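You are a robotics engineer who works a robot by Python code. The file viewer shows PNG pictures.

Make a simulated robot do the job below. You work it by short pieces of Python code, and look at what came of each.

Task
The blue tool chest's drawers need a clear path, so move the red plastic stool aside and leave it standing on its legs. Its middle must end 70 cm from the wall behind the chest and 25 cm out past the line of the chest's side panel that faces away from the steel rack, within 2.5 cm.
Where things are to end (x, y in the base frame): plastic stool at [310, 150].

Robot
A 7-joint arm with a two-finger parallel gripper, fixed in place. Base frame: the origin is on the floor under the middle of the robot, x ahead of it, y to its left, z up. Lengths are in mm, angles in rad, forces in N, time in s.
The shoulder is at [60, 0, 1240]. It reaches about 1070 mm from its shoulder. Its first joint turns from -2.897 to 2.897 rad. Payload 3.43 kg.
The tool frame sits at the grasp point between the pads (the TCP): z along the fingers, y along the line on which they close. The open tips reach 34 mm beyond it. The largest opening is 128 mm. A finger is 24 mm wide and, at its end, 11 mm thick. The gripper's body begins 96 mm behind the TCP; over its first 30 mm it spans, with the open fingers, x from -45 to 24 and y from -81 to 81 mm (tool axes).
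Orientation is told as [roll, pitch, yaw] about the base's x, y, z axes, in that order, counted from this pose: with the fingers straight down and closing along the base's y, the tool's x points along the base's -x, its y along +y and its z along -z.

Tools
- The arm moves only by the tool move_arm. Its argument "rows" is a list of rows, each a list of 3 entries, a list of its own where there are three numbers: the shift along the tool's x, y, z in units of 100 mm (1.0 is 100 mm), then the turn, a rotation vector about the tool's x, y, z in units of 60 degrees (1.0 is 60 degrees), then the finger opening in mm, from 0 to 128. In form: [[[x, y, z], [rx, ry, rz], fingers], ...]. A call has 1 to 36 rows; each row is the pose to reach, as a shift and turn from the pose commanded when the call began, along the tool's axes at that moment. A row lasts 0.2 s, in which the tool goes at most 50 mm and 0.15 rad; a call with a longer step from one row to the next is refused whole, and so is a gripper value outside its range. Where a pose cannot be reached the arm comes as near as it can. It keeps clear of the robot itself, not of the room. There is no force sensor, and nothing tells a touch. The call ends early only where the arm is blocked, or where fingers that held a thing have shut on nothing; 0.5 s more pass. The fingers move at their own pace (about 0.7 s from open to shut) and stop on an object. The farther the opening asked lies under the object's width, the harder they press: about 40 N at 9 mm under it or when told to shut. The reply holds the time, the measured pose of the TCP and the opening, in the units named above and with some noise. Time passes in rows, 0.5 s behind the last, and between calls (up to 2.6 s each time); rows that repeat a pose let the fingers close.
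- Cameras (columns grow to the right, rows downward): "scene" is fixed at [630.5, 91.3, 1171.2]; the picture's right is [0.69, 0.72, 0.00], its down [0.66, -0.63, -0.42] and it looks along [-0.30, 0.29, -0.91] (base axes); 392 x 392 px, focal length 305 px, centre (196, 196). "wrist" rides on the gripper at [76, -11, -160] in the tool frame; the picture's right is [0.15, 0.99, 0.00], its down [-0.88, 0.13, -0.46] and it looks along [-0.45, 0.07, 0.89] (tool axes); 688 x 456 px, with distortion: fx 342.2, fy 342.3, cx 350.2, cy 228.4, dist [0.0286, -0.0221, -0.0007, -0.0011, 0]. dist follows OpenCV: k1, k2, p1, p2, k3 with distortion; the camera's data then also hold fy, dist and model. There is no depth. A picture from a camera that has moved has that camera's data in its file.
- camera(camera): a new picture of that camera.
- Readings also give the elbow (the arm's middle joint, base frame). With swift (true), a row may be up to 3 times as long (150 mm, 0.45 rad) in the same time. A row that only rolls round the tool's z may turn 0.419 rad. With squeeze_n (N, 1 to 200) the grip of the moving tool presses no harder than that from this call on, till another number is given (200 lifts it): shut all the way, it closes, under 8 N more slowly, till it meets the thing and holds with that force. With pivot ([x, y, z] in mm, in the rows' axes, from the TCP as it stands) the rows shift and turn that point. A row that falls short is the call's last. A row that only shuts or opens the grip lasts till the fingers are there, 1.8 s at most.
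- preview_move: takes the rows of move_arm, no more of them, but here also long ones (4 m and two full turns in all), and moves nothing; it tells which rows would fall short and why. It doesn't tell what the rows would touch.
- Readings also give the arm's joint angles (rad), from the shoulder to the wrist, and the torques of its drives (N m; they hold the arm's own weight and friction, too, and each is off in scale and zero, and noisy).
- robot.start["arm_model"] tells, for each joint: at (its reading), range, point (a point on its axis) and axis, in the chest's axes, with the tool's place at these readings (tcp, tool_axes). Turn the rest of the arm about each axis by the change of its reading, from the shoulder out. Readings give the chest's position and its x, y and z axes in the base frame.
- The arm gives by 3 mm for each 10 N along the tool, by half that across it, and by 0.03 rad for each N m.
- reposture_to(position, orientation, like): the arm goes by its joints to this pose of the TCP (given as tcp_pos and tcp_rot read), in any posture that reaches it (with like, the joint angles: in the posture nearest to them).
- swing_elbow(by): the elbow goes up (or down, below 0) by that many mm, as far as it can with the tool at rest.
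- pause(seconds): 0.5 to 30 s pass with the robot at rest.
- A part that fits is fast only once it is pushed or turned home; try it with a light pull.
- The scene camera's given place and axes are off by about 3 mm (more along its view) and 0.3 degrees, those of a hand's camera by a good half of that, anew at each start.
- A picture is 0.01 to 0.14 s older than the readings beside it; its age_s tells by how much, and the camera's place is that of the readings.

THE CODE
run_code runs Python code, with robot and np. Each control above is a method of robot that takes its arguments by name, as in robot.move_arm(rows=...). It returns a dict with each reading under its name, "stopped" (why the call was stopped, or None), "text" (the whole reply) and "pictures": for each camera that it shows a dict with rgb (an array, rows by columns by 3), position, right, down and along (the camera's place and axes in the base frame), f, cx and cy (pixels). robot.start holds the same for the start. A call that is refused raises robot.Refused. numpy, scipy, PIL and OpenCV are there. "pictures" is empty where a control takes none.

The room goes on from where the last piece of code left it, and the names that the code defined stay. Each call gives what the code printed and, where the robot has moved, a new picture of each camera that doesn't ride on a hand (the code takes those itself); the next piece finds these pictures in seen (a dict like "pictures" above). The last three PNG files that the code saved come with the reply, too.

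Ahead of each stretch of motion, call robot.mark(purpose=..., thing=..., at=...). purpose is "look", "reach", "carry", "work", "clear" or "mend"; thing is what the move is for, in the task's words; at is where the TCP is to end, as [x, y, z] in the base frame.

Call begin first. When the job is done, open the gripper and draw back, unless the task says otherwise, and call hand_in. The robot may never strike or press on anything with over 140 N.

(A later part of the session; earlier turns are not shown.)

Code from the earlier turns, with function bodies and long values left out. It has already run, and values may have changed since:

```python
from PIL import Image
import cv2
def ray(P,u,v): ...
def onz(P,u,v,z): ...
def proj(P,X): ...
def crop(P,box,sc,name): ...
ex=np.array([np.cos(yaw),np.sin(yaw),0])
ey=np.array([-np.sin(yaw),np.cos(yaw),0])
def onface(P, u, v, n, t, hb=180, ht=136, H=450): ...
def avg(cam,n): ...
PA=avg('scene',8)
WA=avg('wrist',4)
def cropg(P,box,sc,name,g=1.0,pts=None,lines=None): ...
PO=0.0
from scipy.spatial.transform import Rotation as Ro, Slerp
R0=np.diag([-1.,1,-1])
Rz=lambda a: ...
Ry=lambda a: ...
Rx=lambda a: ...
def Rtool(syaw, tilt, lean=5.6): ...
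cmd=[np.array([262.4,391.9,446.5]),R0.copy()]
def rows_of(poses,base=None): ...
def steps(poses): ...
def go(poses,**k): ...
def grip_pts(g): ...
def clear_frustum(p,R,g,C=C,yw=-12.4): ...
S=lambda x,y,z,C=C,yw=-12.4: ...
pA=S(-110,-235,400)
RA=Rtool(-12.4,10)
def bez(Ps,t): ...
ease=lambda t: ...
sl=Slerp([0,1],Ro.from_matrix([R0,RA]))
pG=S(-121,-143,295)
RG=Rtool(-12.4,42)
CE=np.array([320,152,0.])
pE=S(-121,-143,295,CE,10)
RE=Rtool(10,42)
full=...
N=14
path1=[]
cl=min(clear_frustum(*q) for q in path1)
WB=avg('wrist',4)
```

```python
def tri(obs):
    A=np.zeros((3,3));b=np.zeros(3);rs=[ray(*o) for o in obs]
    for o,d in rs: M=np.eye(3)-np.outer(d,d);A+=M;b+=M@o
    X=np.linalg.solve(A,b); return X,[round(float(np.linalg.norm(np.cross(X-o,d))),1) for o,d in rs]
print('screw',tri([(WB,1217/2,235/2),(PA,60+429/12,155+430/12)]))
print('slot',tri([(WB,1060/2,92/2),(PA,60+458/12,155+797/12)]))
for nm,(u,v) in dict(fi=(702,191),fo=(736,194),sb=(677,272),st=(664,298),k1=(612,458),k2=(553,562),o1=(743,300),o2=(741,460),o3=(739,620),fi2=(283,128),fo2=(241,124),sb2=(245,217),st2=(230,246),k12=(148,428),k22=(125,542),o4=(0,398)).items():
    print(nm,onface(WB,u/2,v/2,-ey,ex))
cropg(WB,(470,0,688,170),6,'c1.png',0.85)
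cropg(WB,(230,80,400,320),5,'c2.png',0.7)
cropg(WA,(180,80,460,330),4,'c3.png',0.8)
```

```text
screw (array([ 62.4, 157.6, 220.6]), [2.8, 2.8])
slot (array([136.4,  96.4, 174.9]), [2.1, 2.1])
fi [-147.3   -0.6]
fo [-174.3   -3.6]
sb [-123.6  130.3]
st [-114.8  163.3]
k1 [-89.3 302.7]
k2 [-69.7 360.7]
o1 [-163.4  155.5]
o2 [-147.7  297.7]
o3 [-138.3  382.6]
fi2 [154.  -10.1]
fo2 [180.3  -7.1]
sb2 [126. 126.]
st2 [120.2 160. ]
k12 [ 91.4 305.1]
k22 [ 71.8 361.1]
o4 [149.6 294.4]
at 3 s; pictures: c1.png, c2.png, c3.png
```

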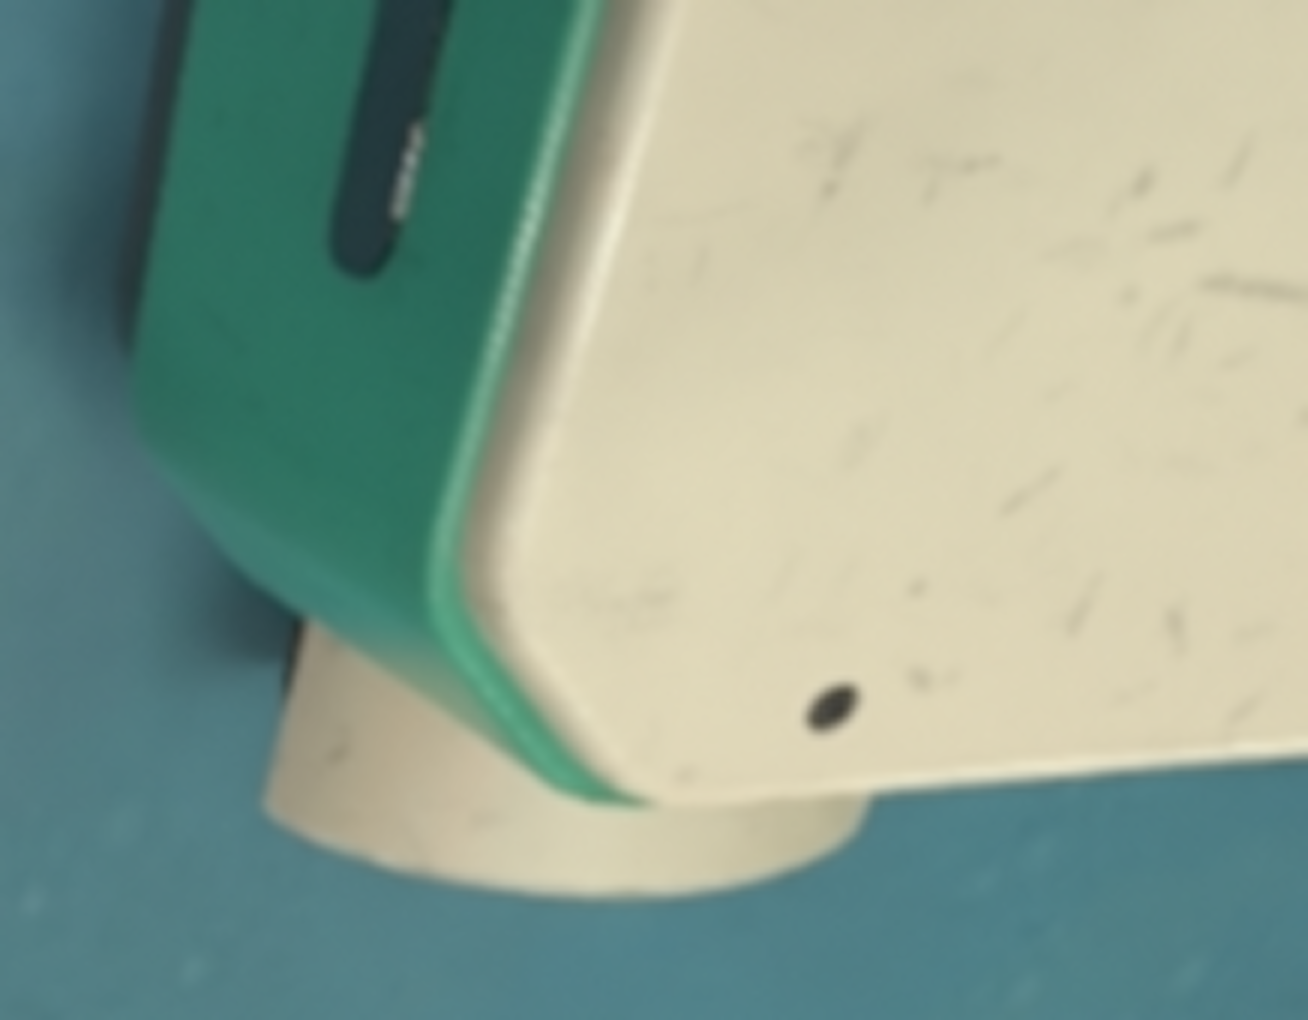

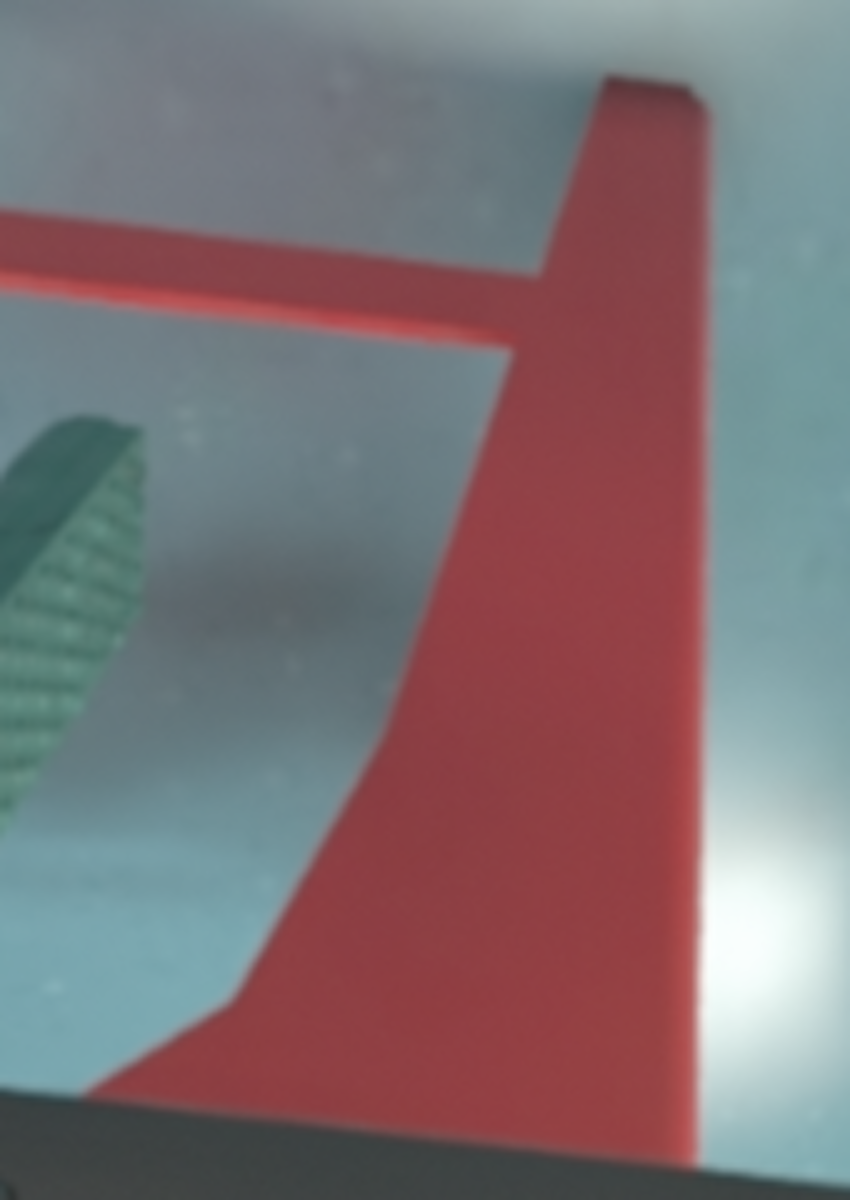

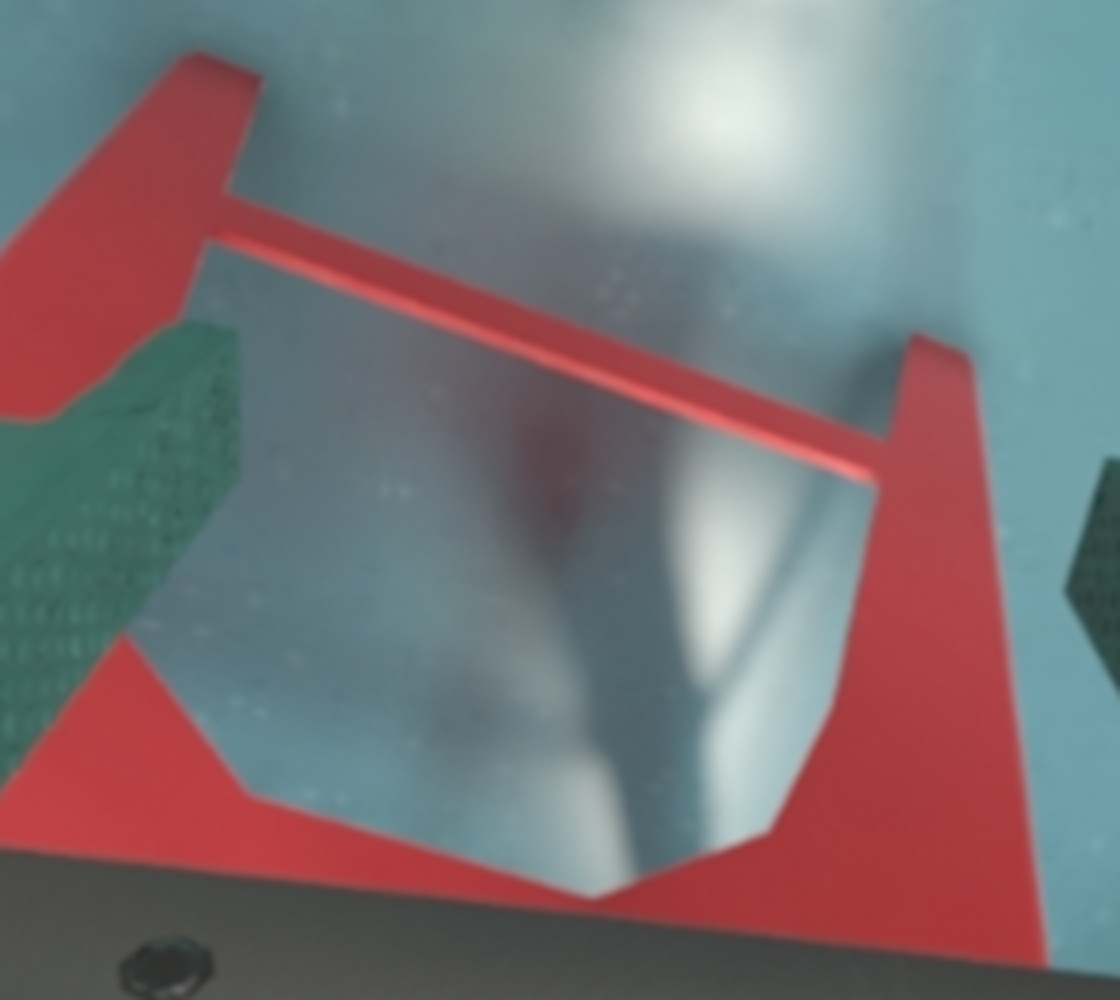

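```python
from scipy.optimize import least_squares
def adj(P,d):
    Q=dict(P); M=np.stack([P['right'],P['down'],P['along']],1); M2=M@Ro.from_rotvec(d[3:]).as_matrix()
    Q['position']=P['position']+M@d[:3]; Q['right'],Q['down'],Q['along']=M2.T; return Q
def hole(P,u,v,r=8):
    a=P['rgbf'][v-r:v+r+1,u-r:u+r+1,0]; w=np.clip((np.median(a[0])-a)/(np.median(a[0])-a.min()),0,1); w=np.clip((w-.15)/.7,0,1)
    yy,xx=np.mgrid[v-r:v+r+1,u-r:u+r+1]; return np.array([(w*xx).sum(),(w*yy).sum()])/w.sum()+.5
h0=hole(PA,226,219); print(h0)
a4=lambda u,v:(180+u/4-.5,80+v/4-.5); b5=lambda u,v:(230+u/5-.5,80+v/5-.5); b2=lambda u,v:(u/2-.5,v/2-.5); b6=lambda u,v:(470+u/6-.5,v/6-.5)
s6=lambda u,v:(140+u/6,145+v/6); s1=lambda u,v:(60+u/12,155+v/12); s2=lambda u,v:(u/12,210+v/12)
names='cx cy yw hb sl t0 t1 z1 t3 z3 t4 z4 t5 z5 H sx sy sz lx ly lz fx fy fz hc'.split()
x0=np.r_[[492,326,-12.4,180,.098,150,124,128,90,305,71,362,34,396,460,65,156,225,138,96,178,70,235,75,131],np.zeros(24)]
def res(x,show=False):
    p=dict(zip(names,x)); n=len(names); ds,dw,da,db=x[n:n+6],x[n+6:n+12],x[n+12:n+18],x[n+18:]
    Sx,A,B=adj(PA,ds),adj(WA,dw+da),adj(WB,dw+db)
    Cc=np.array([p['cx'],p['cy'],0]); T=lambda a,b,z:S(a,b,z,Cc,p['yw']); h=lambda z:p['hb']-p['sl']*z
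    fa=lambda t,z:T(-h(z),t,z); fb=lambda t,z:T(t,-h(z),z)
    k=lambda i,sg:(sg*p['t%d'%i],p.get('z%d'%i,0)); hf=p['hb']-3; hc=p['hc']; H=p['H']
    O=[(A,fa(*k(0,-1)),a4(263,77),1),(A,fa(*k(0,1)),a4(914,333),1),(A,fa(*k(1,-1)),a4(226,191),1),(A,fa(*k(1,1)),a4(887,441),1),(A,fa(*k(3,1)),a4(833,707),1.5),(A,fa(*k(4,1)),a4(771,831),1),(A,fa(*k(5,1)),a4(592,898),1),(A,fa(*k(5,-1)),a4(251,795),1),
       (B,fb(*k(0,-1)),b5(607,76),1),(B,fb(*k(1,-1)),b5(541,277),1),(B,fb(*k(3,-1)),b5(386,735),1.5),(B,fb(*k(4,-1)),b5(233,1000),1),(B,fb(*k(0,1)),b2(283,128),1),(B,fb(*k(1,1)),b2(245,217),1),(B,fb(*k(3,1)),b2(148,428),2),(B,fb(*k(4,1)),b2(125,542),1.5),
       (Sx,T(0,0,H),h0,.3),(Sx,T(hf,-hf,0),s6(360,1124),.7),(Sx,T(-hf,-hf,0),s6(68,612),1.5),
       (Sx,T(-hc,hc,H-6),s6(595,77),.7),(Sx,T(hc,hc,H-6),s6(969,555),.7),(Sx,T(hc,-hc,H-6),s6(418,912),.7),(Sx,T(-hc,-hc,H-6),s6(82,352),.7)]
    for q,ua,ub,uc in (('s',s1(429,430),s2(162,513),b6(832,708)),('l',s1(458,797),s2(598,592),b6(360,280)),('f',s1(780,496),s2(232,843),b6(263,808))):
        X=np.array([p[q+'x'],p[q+'y'],p[q+'z']]); w=.3 if q=='s' else .5
        O+=[(Sx,X,ua,w),(Sx,X*[1,-1,1],ub,w),(B,X,uc,2*w)]
    r=np.concatenate([(proj(P,X)[0]-uv)/w for P,X,uv,w in O])
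    if show: print(r.reshape(-1,2).T); return p,Sx,A,B,ds,dw
    return np.r_[r,ds/[3,3,5,.005,.005,.005],dw/[2,2,3,.003,.003,.003],da/[.5,.5,.5,.001,.001,.001],db/[.5,.5,.5,.001,.001,.001]]
f=least_squares(res,x0,x_scale='jac'); fit,Sx,A_,B_,ds,dw=res(f.x,True)
sd=np.sqrt(np.diag(np.linalg.inv(f.jac.T@f.jac)))
print({k:(round(float(v),3 if k=='sl' else 1),round(float(e),1)) for (k,v),e in zip(fit.items(),sd)}); print(ds.round(4).tolist(),dw.round(4).tolist())
for u,v in [(585,0),(480,350),(430,560),(432,625),(480,700),(560,790)]: print('green rim',onz(B_,*b6(u,v),fit['sz']-10))
def onx(P,u,v,x):
    o,d=ray(P,u,v); return o+d*(x-o[0])/d[0]
for x in (135,140,145,150):
    print(x,'dark edge',onx(B_,*b6(165,0),x),onx(Sx,*s1(450,982),x),'green low',onx(B_,*b6(190,0),x),onx(Sx,*s1(440,965),x),onx(B_,*b6(133,420),x))
```

```text
[226.1 219.9]
[[ 0.3  0.2  0.1  0.5  0.4 -0.9  0.1 -0.   0.3 -0.4 -0.2  0.6 -0.3 -0.4
  -0.1 -0.   0.  -0.6  0.1  0.4 -0.  -0.6  0.2  0.1  1.1  0.2 -0.3  0.2
  -0.  -0.6 -1.1  0. ]
 [ 0.6 -0.4  0.9 -0.1 -1.1 -0.3 -0.2  0.2 -0.6 -0.7  1.6  0.8  0.9 -0.2
  -1.1 -0.8 -0.6 -0.1 -0.8  0.2  0.6  0.1  0.5 -0.9  0.2  0.3 -0.4  0.4
  -0.   0.7  0.8 -0.7]]
{'cx': (493.5, 1.0), 'cy': (326.3, 1.0), 'yw': (-12.4, 0.2), 'hb': (183.9, 1.3), 'sl': (0.108, 0.0), 't0': (149.7, 1.0), 't1': (124.3, 1.0), 'z1': (128.8, 2.7), 't3': (91.9, 1.2), 'z3': (303.2, 3.2), 't4': (71.9, 0.9), 'z4': (360.6, 2.9), 't5': (34.0, 0.7), 'z5': (395.5, 3.3), 'H': (461.5, 5.2), 'sx': (63.2, 4.5), 'sy': (157.5, 1.4), 'sz': (221.4, 5.5), 'lx': (133.5, 6.4), 'ly': (96.9, 1.9), 'lz': (168.4, 11.6), 'fx': (74.7, 5.5), 'fy': (234.7, 3.0), 'fz': (72.6, 9.5), 'hc': (132.0, 1.1)}
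[0.8061, 0.2642, 3.1339, -0.0016, 0.0009, -0.0006] [0.5952, 0.4231, -2.4185, 0.0003, 0.002, -0.0017]
green rim [133.6  53.9 211.4]
green rim [135.3  98.7 211.4]
green rim [134.2 130.  211.4]
green rim [130.8 140.7 211.4]
green rim [118.6 154.4 211.4]
green rim [ 99.1 172.2 211.4]
135 dark edge [135.   64.6  75.1] [135.   59.4  72.7] green low [135.   63.7  86.4] [135.   60.8  87.2] [135.  136.1  94.1]
140 dark edge [140.   63.3  86.7] [140.   59.8  83.8] green low [140.   62.4  97.7] [140.   61.2  98.1] [140.  133.1 105.2]
145 dark edge [145.   62.1  98.2] [145.   60.1  94.9] green low [145.   61.2 108.9] [145.   61.5 109. ] [145.  130.1 116.3]
150 dark edge [150.   60.8 109.8] [150.   60.4 105.9] green low [150.   60.  120.2] [150.   61.8 119.9] [150.  127.1 127.4]
at 3 s; pictures: none, as the robot has not moved
```

```python
C=np.array([493.3,326.2,0]); gl=(-120,-144,292)
pG=S(*gl,C,-12.4); RG=Rtool(-12.4,42)
N=8; path2=[]
for i in range(1,N+1):
    t=ease(i/N)
    path2.append((bez([pA,S(-116,-200,335,C,-12.4),pG],t),Rtool(-12.4,10+32*t),105))
print(steps(path2))
robot.mark(purpose='reach',thing='red plastic stool',at=pG.round().tolist())
r=go(path2+[(pG,RG,0)])
W2=avg('wrist',2); P2=avg('scene',3)
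cropg(W2,(0,0,688,456),2,'w1.png',0.85); cropg(P2,(0,0,392,392),3,'s1.png')
print(onz(Sx,*hole(P2,226,219),461))
```

```text
[np.float64(23.234702207256916), 0.0910843703384541]
t: 6.5
tcp_pos: [343.5, 213.3, 293.1]
tcp_rot: [0.145, -0.728, 1.26]
opening: 62.5
joint angles: [-0.962, 0.106, 1.07, 0.592, 0.892, -0.883, -2.091]
joint torques: [1.13, 16.34, -1.33, 6.95, 1.09, -0.93, -0.17]
elbow: [127.0, 34.0, 809.9]
joints allow a turn about the tool's z of: [5.585, -0.873]
chest position: [60.1, -0.6, 1239.8]
chest axes: [[1.0, 0.0, 0.0001], [0.0, 1.0, 0.0], [-0.0001, 0.0, 1.0]]
cmd [345.2 211.3 292. ] [0.131, -0.729, 1.267]
[495.2 325.6 461. ]
at 6 s; pictures: scene, w1.png, s1.png
```

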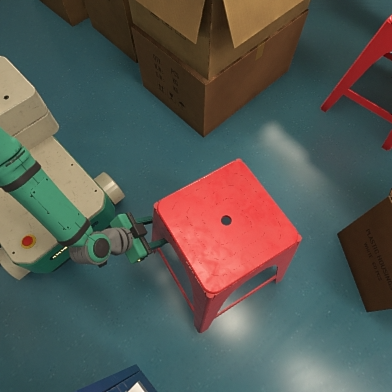

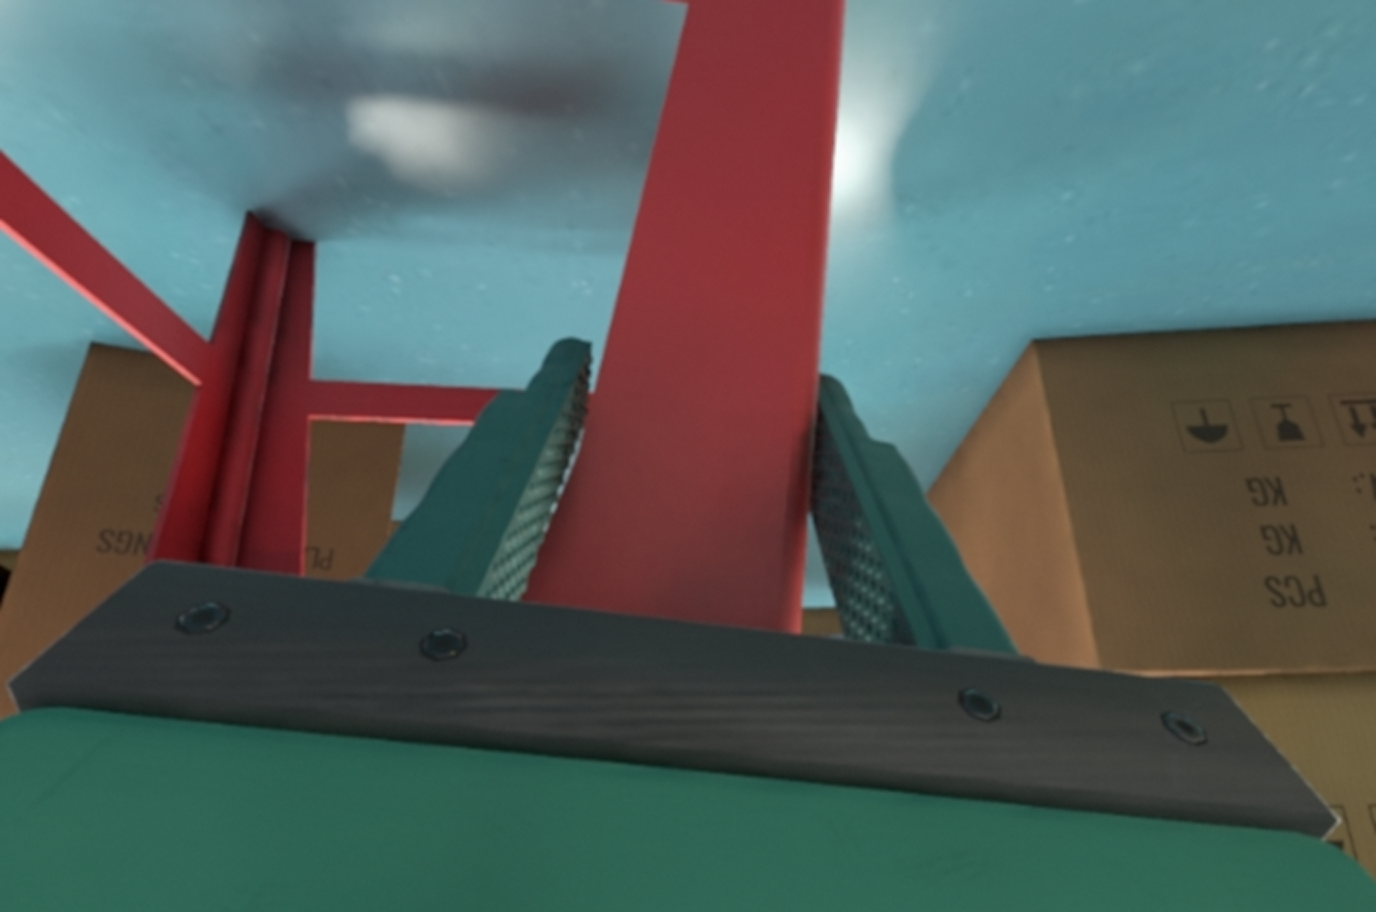

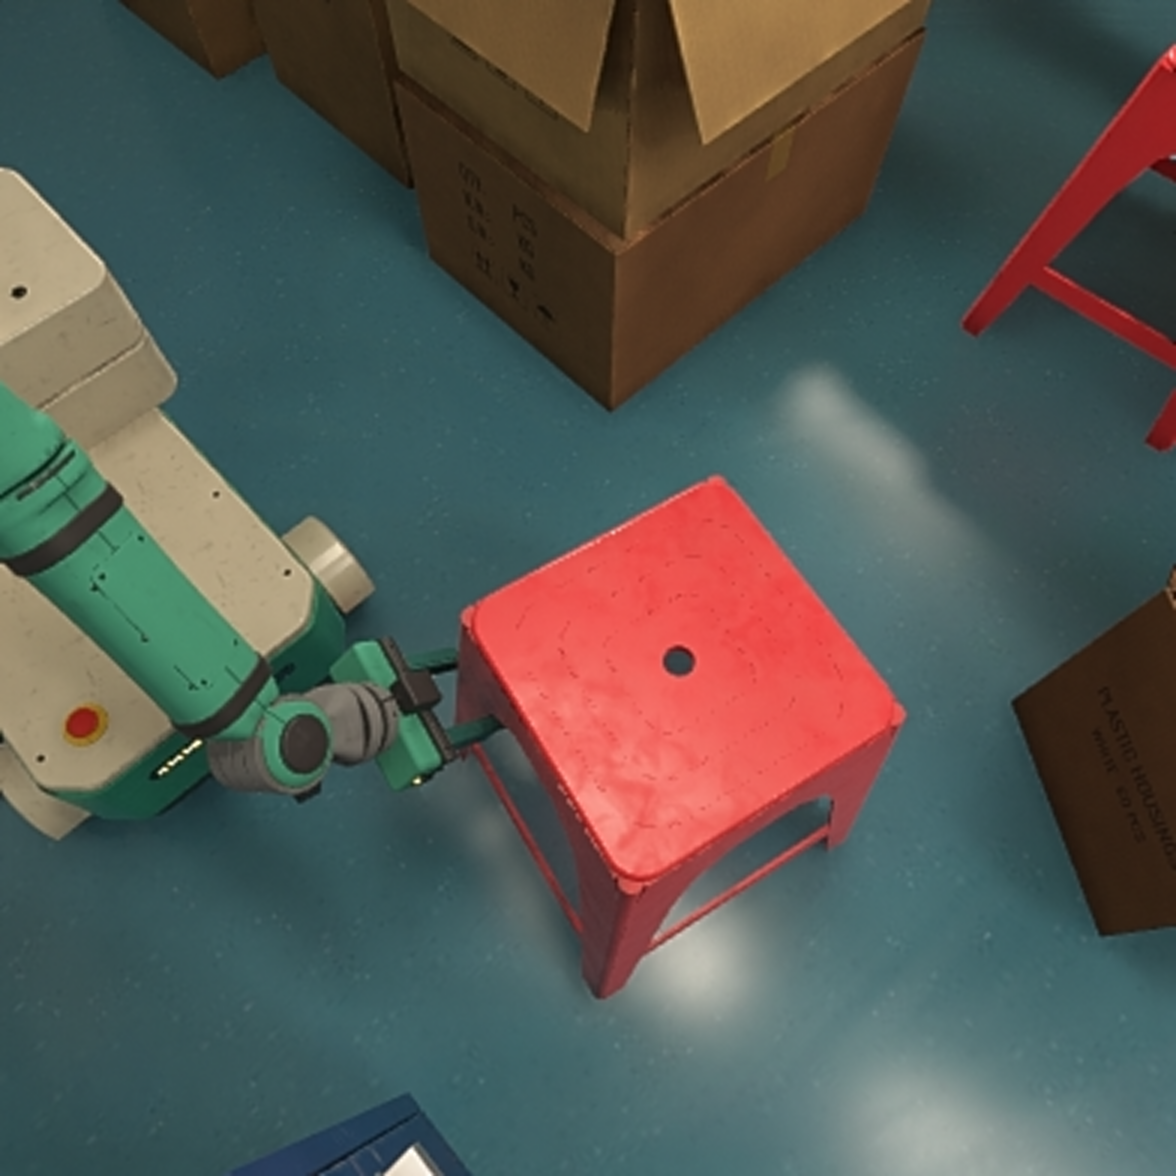

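```python
C1=np.array([495.0,325.6,0]); gl=tuple(Rz(-12.4).T@(pG-C1)); print(gl)
CE=np.array([319,151,0.]); YE=5.5
CM=C1+(CE-C1)*0.8; YM=4.0; LIFT=12
N=14; path3=[]
for i in range(1,N+1):
    t=i/N; s_=0.15*t+0.85*(3*t*t-2*t**3)
    yw=-12.4+(YM+12.4)*s_
    path3.append((S(*gl,C1+(CM-C1)*s_,yw)+[0,0,LIFT*min(1,i/2.5)],Rtool(yw,42),0))
print(steps(path3))
pE=S(*gl,CE,YE)
print(pE,robot.preview_move(rows=rows_of(path3+[(pE+[0,0,8],Rtool(YE,42),0),(pE,Rtool(YE,42),0),(S(-115,-250,410,CE,YE),Rtool(YE,42),100)]))['text'])
```

```text
(np.float64(-121.7891840694683), np.float64(-143.77904668918353), np.float64(292.0))
[np.float64(20.79918422366773), 0.028957200312680287]
[211.6  -3.8 292. ] every row is in reach
at 6 s; pictures: scene
```

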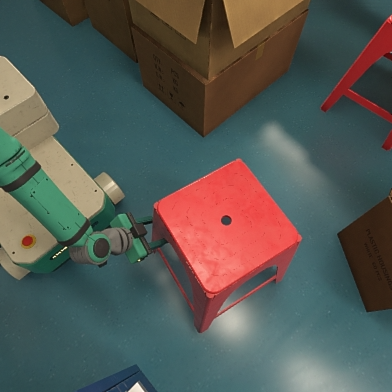

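```python
robot.mark(purpose='carry',thing='red plastic stool',at=pE.round().tolist())
r=go(path3)
W3=avg('wrist',2); P3=avg('scene',4)
def outline(Cc,yw):
    T=lambda a,b,z:S(a,b,z,Cc,yw); sq=[(1,1),(1,-1),(-1,-1),(-1,1),(1,1)]
    return [[T(134*a,134*b,456) for a,b in sq]]+[[T(132*a,132*b,456),T(181*a,181*b,0)] for a,b in sq[:3]]
Sx3=adj(P3,ds)
cropg(W3,(0,0,688,456),2,'w1.png',0.85); cropg(Sx3,(30,130,250,340),5,'s1.png',lines=outline(CM,YM),pts=[CM+[0,0,461]])
```

```text
t: 9.7
tcp_pos: [240.0, 34.5, 305.7]
tcp_rot: [0.147, -0.73, 1.534]
opening: 62.2
joint angles: [-1.25, -0.269, 1.038, 0.775, 1.21, -1.084, -2.229]
joint torques: [-0.95, -4.82, 3.72, 5.97, 0.55, -0.81, -0.99]
elbow: [62.9, -101.0, 815.4]
joints allow a turn about the tool's z of: [5.411, -0.698]
chest position: [60.0, -0.6, 1239.9]
chest axes: [[1.0, 0.0, 0.0001], [0.0, 1.0, 0.0], [-0.0001, 0.0, 1.0]]
cmd [242.7  34.  304. ] [0.131, -0.729, 1.553]
at 10 s; pictures: scene, w1.png, s1.png
```

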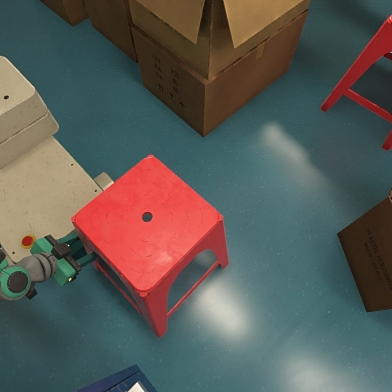

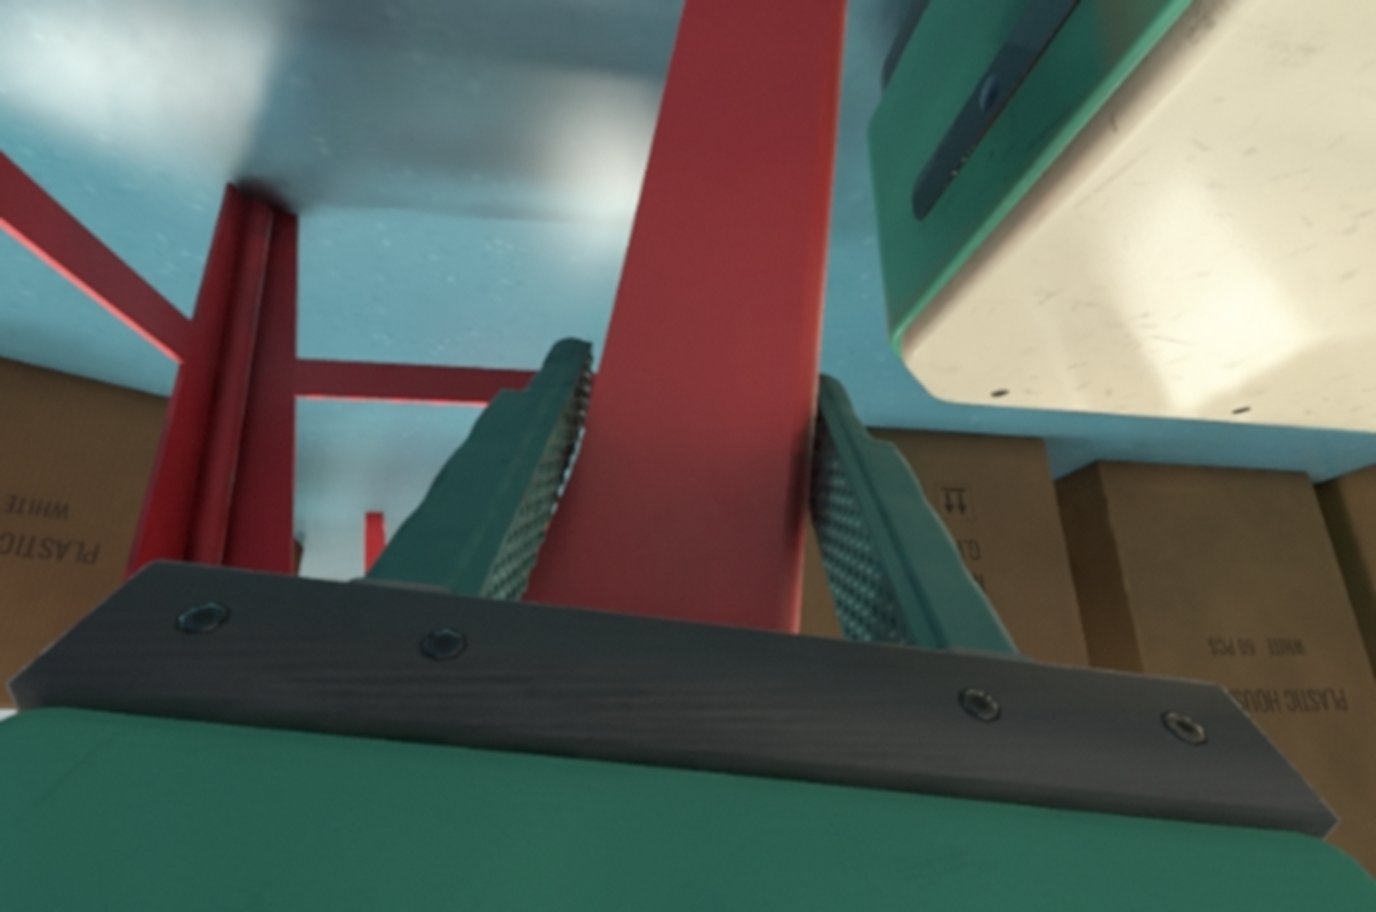

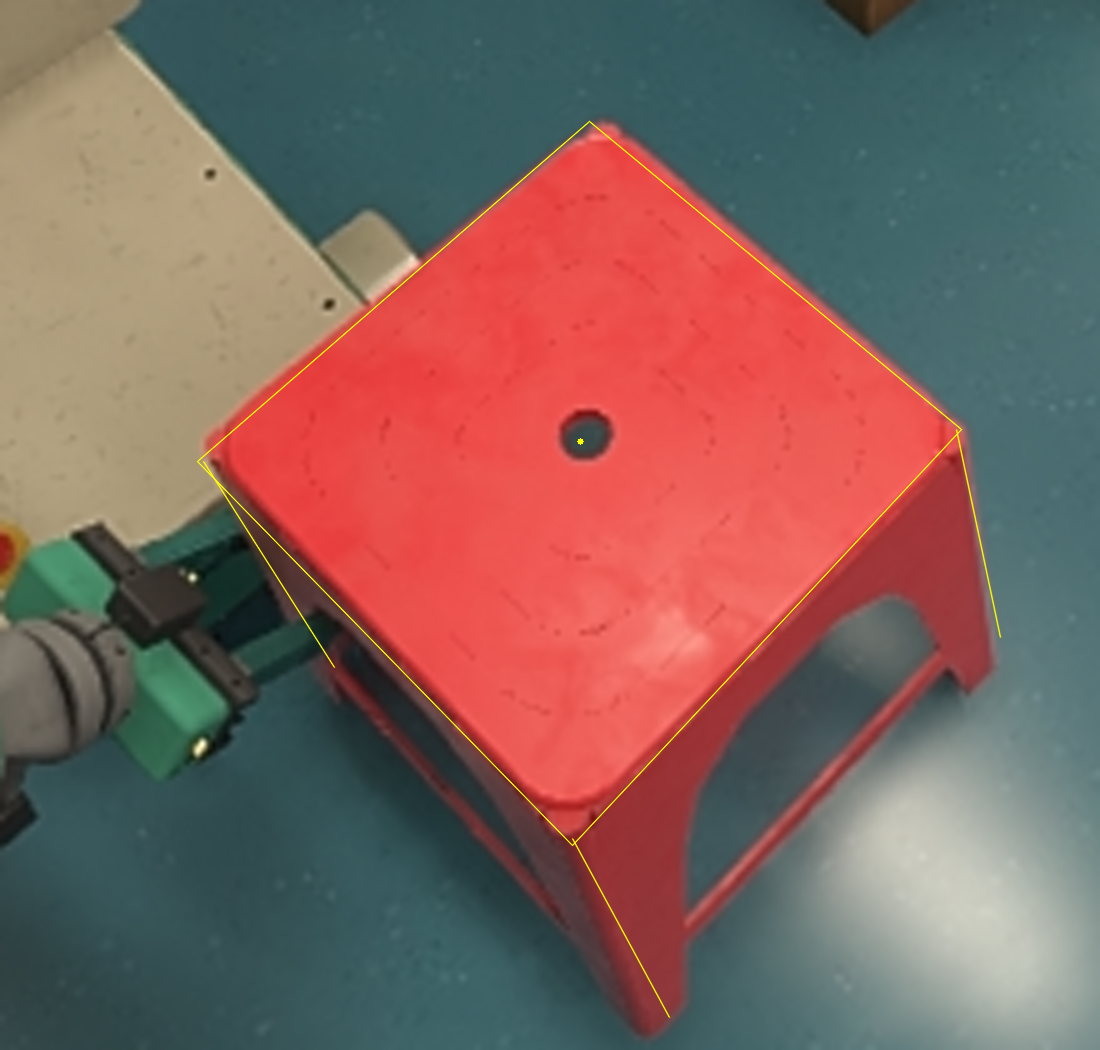

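```python
W3a=adj(W3,dw)
print('screw',tri([(B_,*b6(832,708)),(Sx,*s1(429,430)),(W3a,*b2(1000,393))]))
print('slot',tri([(B_,*b6(360,280)),(Sx,*s1(458,797)),(W3a,*b2(917,218))]))
for u,v in [(1172,0),(1050,143),(893,332),(895,350)]: print('rim',onz(W3a,*b2(u,v),212))
s5=lambda u,v:(30+u/5,130+v/5)
def pnp(O,x0):
    def rr(x):
        R=Ro.from_euler('xyz',x[3:],degrees=True).as_matrix()
        return np.concatenate([(proj(P,x[:3]+R@np.array(X,float))[0]-uv)/w for P,X,uv,w in O])
    f=least_squares(rr,x0); return f.x,f.fun
O=[(Sx3,(0,0,461),s5(586,434),.3),(Sx3,(-132,132,455),s5(606,121),.7),(Sx3,(132,132,455),s5(968,436),.7),(Sx3,(132,-132,455),s5(566,833),.7),(Sx3,(-132,-132,455),s5(203,446),.7),(Sx3,(181,-181,0),s5(652,1037),.7),(Sx3,(181,181,0),s5(997,664),.7),(Sx3,(184,150,0),s5(968,695),.7),
   (W3a,(184,150,0),b2(229,183),2),(W3a,(150,184,0),b2(298,215),2)]
x,fu=pnp(O,np.r_[CM,0,0,YM]); print(x,fu,CM)
Rs=Ro.from_euler('xyz',x[3:],degrees=True).as_matrix()
print('feet',[x[:3]+Rs@[181*a,181*b,0] for a,b in [(1,1),(1,-1),(-1,-1),(-1,1)]])
print('tcp in stool',Rs.T@(np.array(r['tcp_pos'])-x[:3]))
```

```text
screw (array([ 62.6, 156.7, 221.5]), [0.9, 1.2, 2.1])
slot (array([132.7,  96.6, 169.5]), [1.2, 2.1, 3.4])
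rim [132.9 -33.3 212. ]
rim [133.5  12.4 212. ]
rim [132.7 124.  212. ]
rim [124.5 139.5 212. ]
[359.6 172.8   7.8  -2.1  -0.3   2.6] [ 0.2  0.3 -0.5  0.5 -0.8 -0.4  0.4  0.2  0.5 -0.7 -0.9  0.  -0.7 -0.9
  0.8 -0.6 -0.8 -0.1 -0.7  0.2] [354.2 185.9   0. ]
feet [array([532.1, 361.8,   2. ]), array([548.6,   0.4,  15.3]), array([187. , -16.2,  13.6]), array([170.5, 345.2,   0.3])]
tcp in stool [-124.4 -143.6  293.4]
at 10 s; pictures: none, as the robot has not moved
```

```python
CE=np.array([314,152,0.]); YE=6.7
pE=S(*gl,CE,YE)+[0,0,-0.5]
path4=[]
for s_,lz in zip([.1,.3,.55,.78,.93,1,1],[12,12,11,9,6,2.5,-0.5]):
    yw=YM+(YE-YM)*s_
    path4.append((S(*gl,CM+(CE-CM)*s_,yw)+[0,0,lz],Rtool(yw,42),0))
robot.mark(purpose='carry',thing='red plastic stool',at=pE.round().tolist())
r=go(path4)
W4=avg('wrist',2); P4=avg('scene',4); Sx4=adj(P4,ds)
u,v=proj(Sx4,[317,150,461])[0]; hh=hole(P4,int(u),int(v),9); print(hh,onz(Sx4,*hh,461))
cropg(W4,(0,0,688,456),2,'w1.png',0.85); cropg(Sx4,(20,130,240,340),5,'s1.png',lines=outline(np.array([317,150,0.]),5.5),pts=[[310,150,461]])
```

```text
t: 11.4
tcp_pos: [207.6, -4.2, 294.8]
tcp_rot: [0.147, -0.725, 1.596]
opening: 62.2
joint angles: [-1.312, -0.295, 1.112, 0.681, 1.232, -1.103, -2.361]
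joint torques: [1.36, -6.83, 1.71, 5.95, 0.52, -0.55, -1.02]
elbow: [67.1, -115.2, 818.5]
joints allow a turn about the tool's z of: [5.585, -0.524]
chest position: [60.1, -0.7, 1239.8]
chest axes: [[1.0, 0.0, 0.0001], [0.0, 1.0, 0.0], [-0.0001, 0.0, 1.0]]
cmd [209.8  -5.  291.5] [0.131, -0.729, 1.6]
[125.1 215.6] [313.3 153.1 461. ]
at 11 s; pictures: scene, w1.png, s1.png
```

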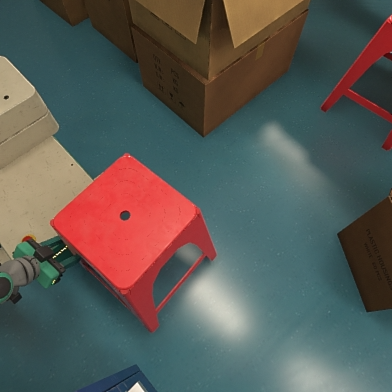

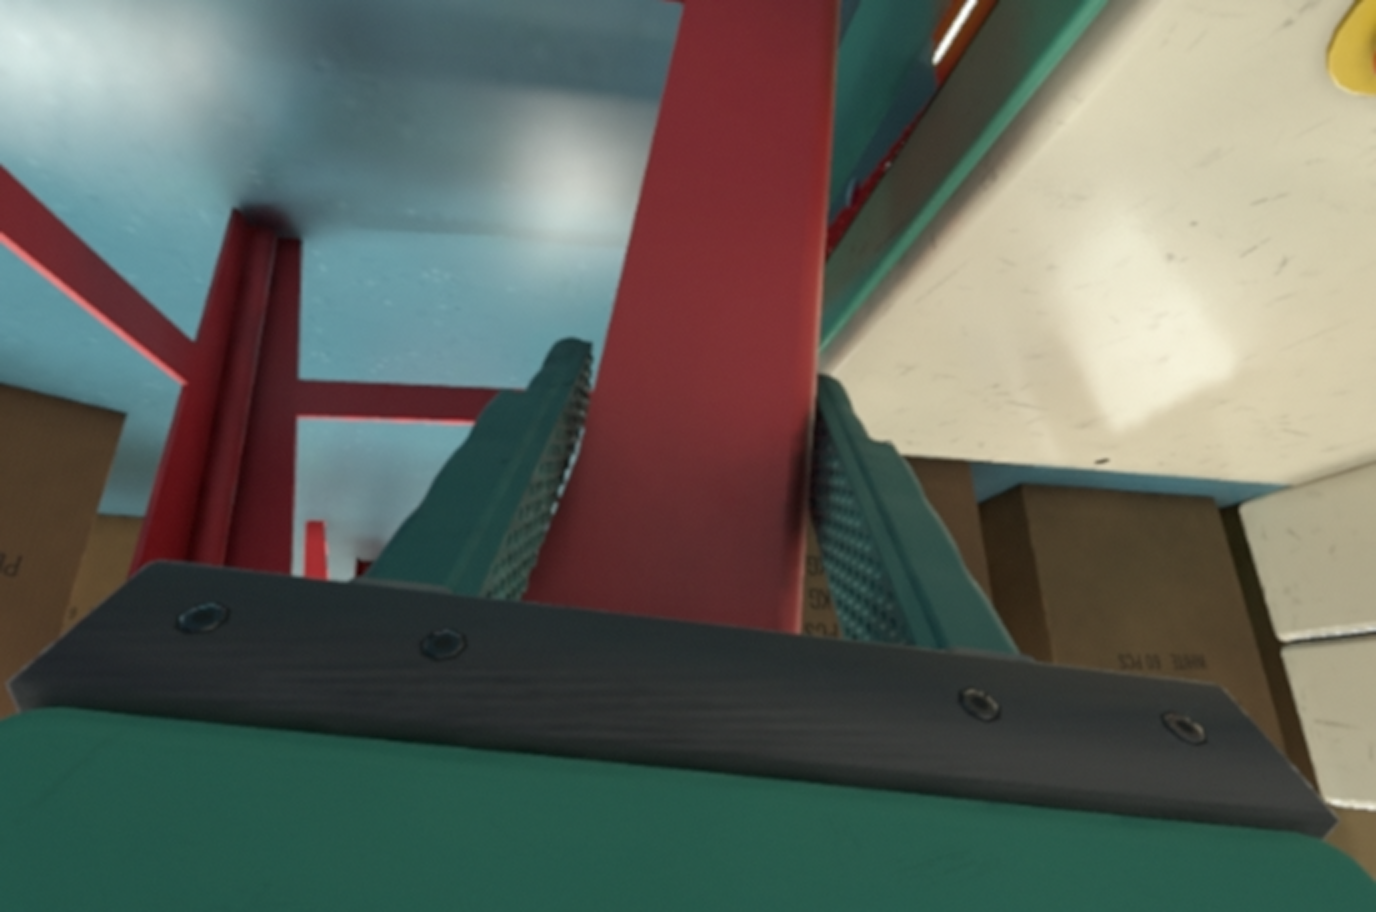

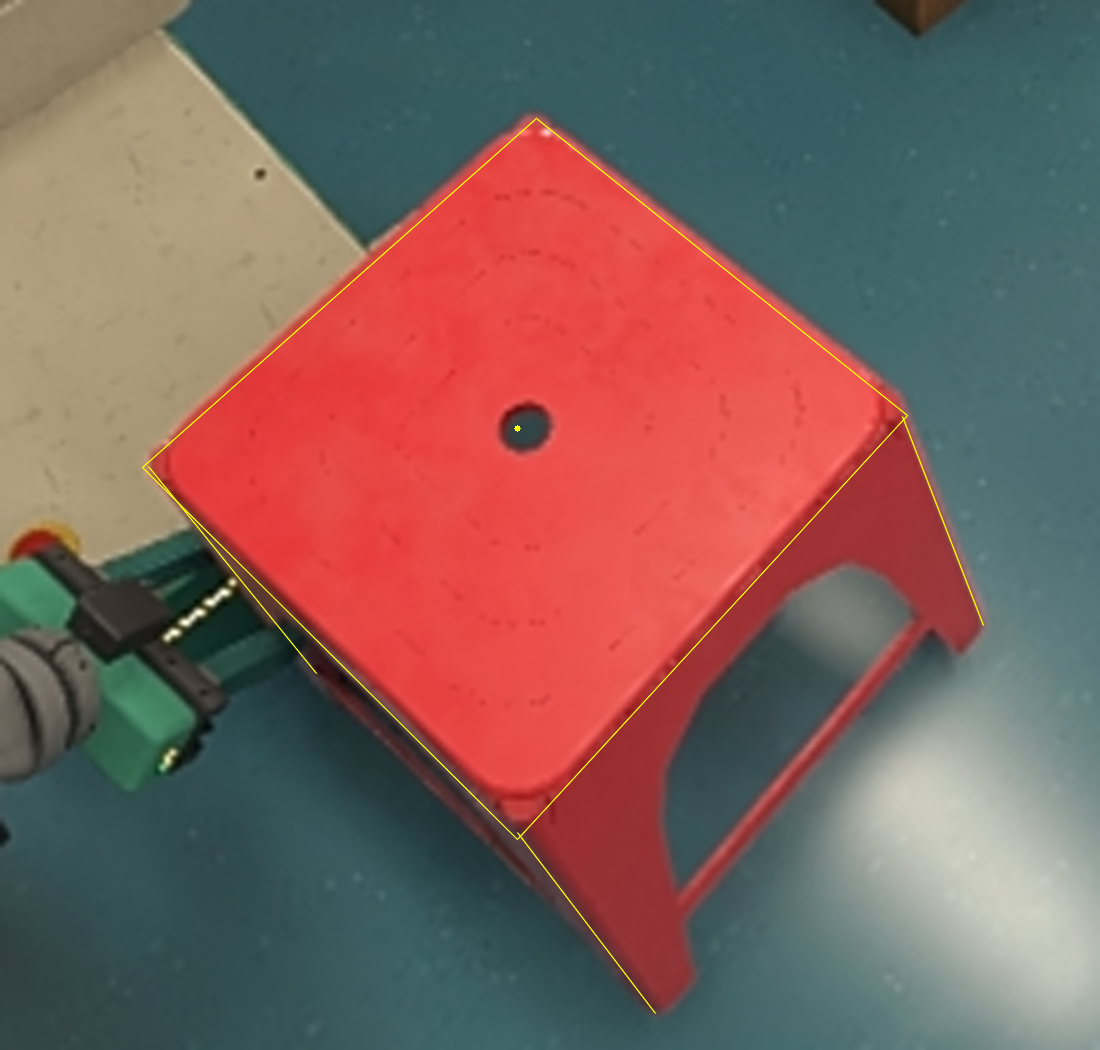

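```python
p0,Rr=cmd[0].copy(),cmd[1].copy()
back=-Rr[:,2]*170
path5=[(p0,Rr,105)]+[(p0+back*s_,Rr,105) for s_ in (.08,.26,.5,.74,.92,1)]
pv=robot.preview_move(rows=rows_of(path5))['text']; print(pv,steps(path5))
assert 'every row is in reach' in pv
robot.mark(purpose='clear',thing='red plastic stool',at=(p0+back).round().tolist())
r=go(path5)
W5=avg('wrist',2); P5=avg('scene',4); Sx5=adj(P5,ds)
u,v=proj(Sx5,[315,151,461])[0]; hh=hole(P5,int(u),int(v),9); print(hh,onz(Sx5,*hh,461),onz(P5,*hh,460))
cropg(W5,(0,0,688,456),2,'w1.png',0.85); cropg(Sx5,(0,0,392,392),3,'s1.png',lines=outline(np.array([314,152,0.]),6),pts=[[310,150,461]])
```

```text
every row is in reach [np.float64(40.8), 0]
t: 13.4
tcp_pos: [234.6, -117.5, 417.9]
tcp_rot: [0.132, -0.728, 1.6]
opening: 105.3
joint angles: [-1.101, -0.565, 0.984, 1.176, 1.276, -1.342, -2.14]
joint torques: [0.58, -14.17, 5.28, 6.0, 0.73, -0.79, -0.05]
elbow: [-7.1, -205.1, 862.9]
joints allow a turn about the tool's z of: [5.411, -0.873]
chest position: [60.0, -0.7, 1239.9]
chest axes: [[1.0, 0.0, 0.0001], [0.0, 1.0, 0.0001], [-0.0001, -0.0001, 1.0]]
cmd [ 235.3 -116.5  417.2] [0.131, -0.729, 1.6]
[125.  217.6] [317.2 149.6 461. ] [314.1 149.  460. ]
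at 13 s; pictures: scene, w1.png, s1.png
```

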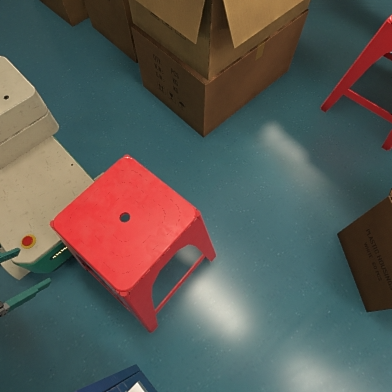

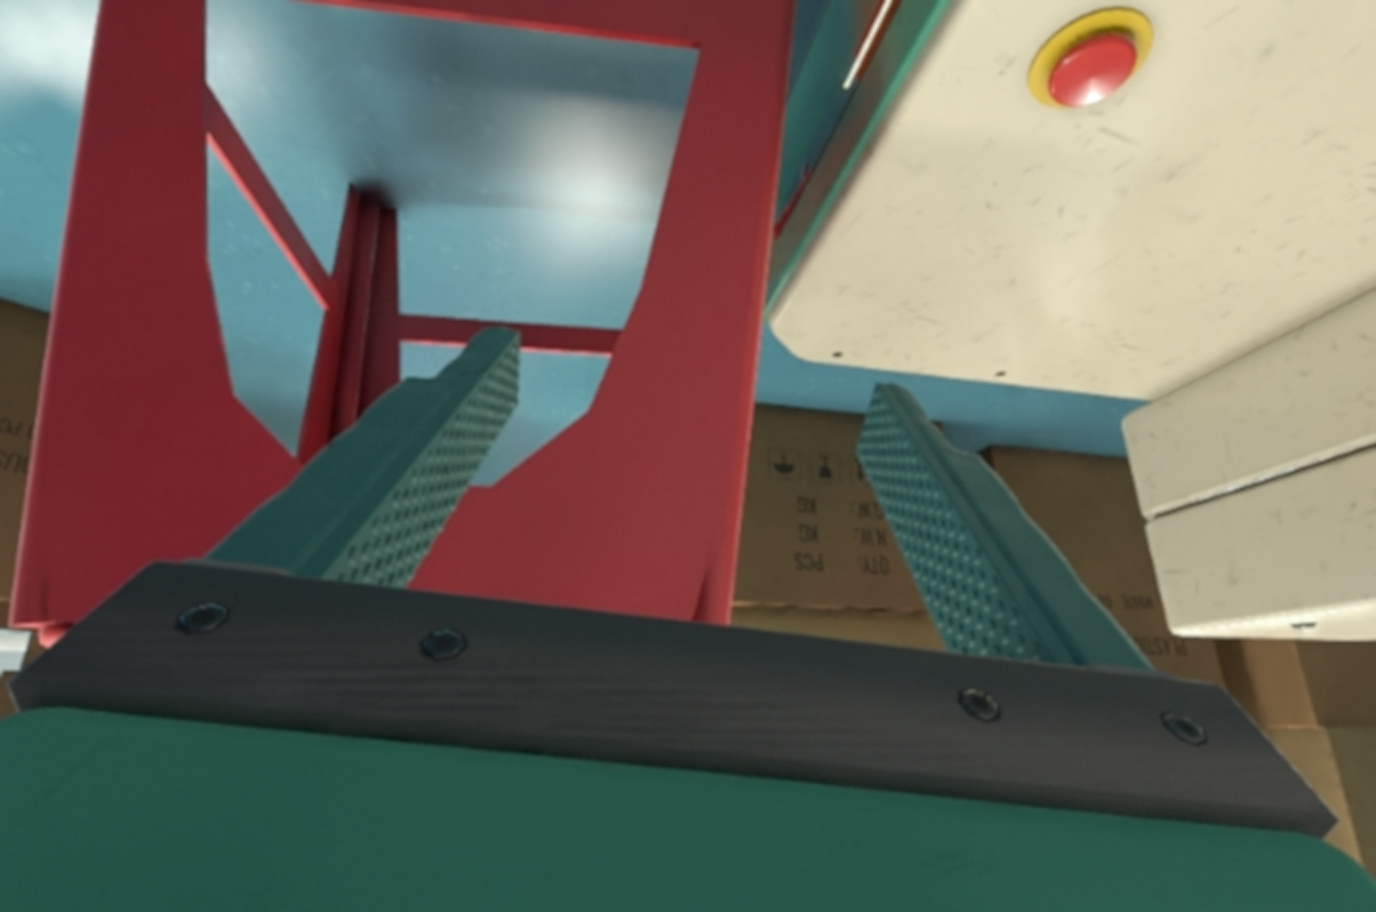

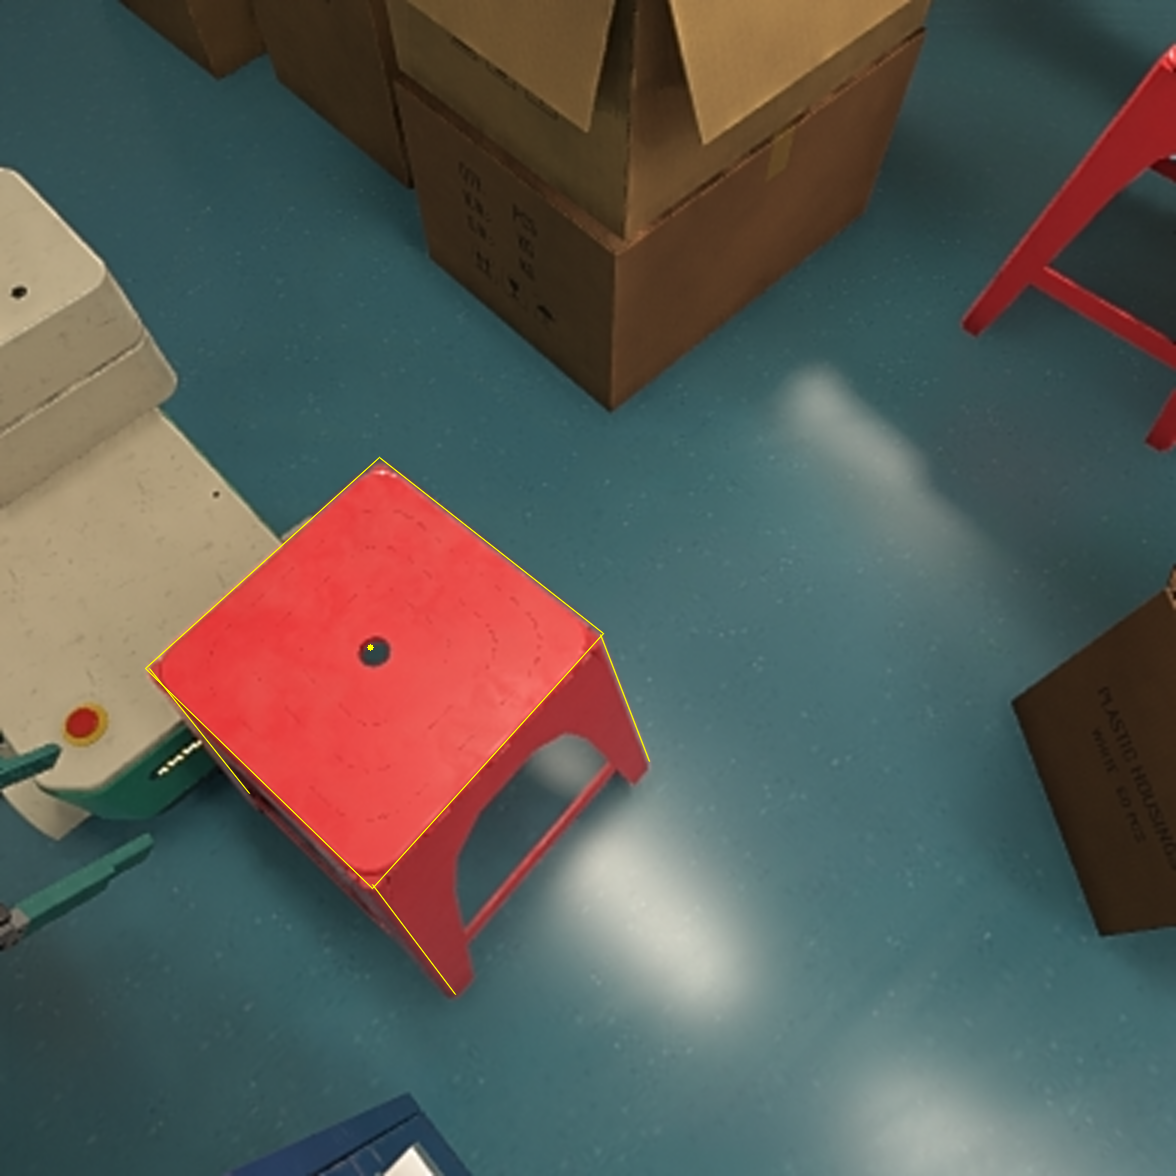

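```python
W5a=adj(W5,dw); h=lambda z:fit['hb']-fit['sl']*z
fb=lambda i,sg:(sg*fit['t%d'%i],-h(fit['z%d'%i]),fit['z%d'%i])
O=[(Sx5,(0,0,461),hh,.3),(Sx5,(181,-181,0),(456/3,996/3),.7),(Sx5,(181,181,0),(650/3,764/3),.7),
   (W5a,(184,150,0),b2(350,183),1.5),(W5a,(150,184,0),b2(396,210),1.5),(W5a,fb(4,-1),b2(590,412),1),(W5a,fb(4,1),b2(234,395),1),(W5a,fb(3,1),b2(208,258),2),(W5a,fb(5,-1),b2(490,487),1)]
x,fu=pnp(O,np.r_[317,150,0,0,0,6]); print(x,fu)
print('gap to base corner',-(Rz(x[5]).T@(np.array([134,135,0])-np.r_[x[:2],0]))[0]-h(129))
```

```text
[315.4 151.8   1.5   0.2   0.2   5.2] [-0.3 -1.4 -1.8 -0.3 -0.1 -0.  -0.5  0.4 -0.3  0.6 -1.4  0.3 -0.6 -1.7
 -0.1  0.9  0.5 -0.2]
gap to base corner 12.191446543154967
at 13 s; pictures: none, as the robot has not moved
```

Request:
hand_in()

```text
Handed in.
```

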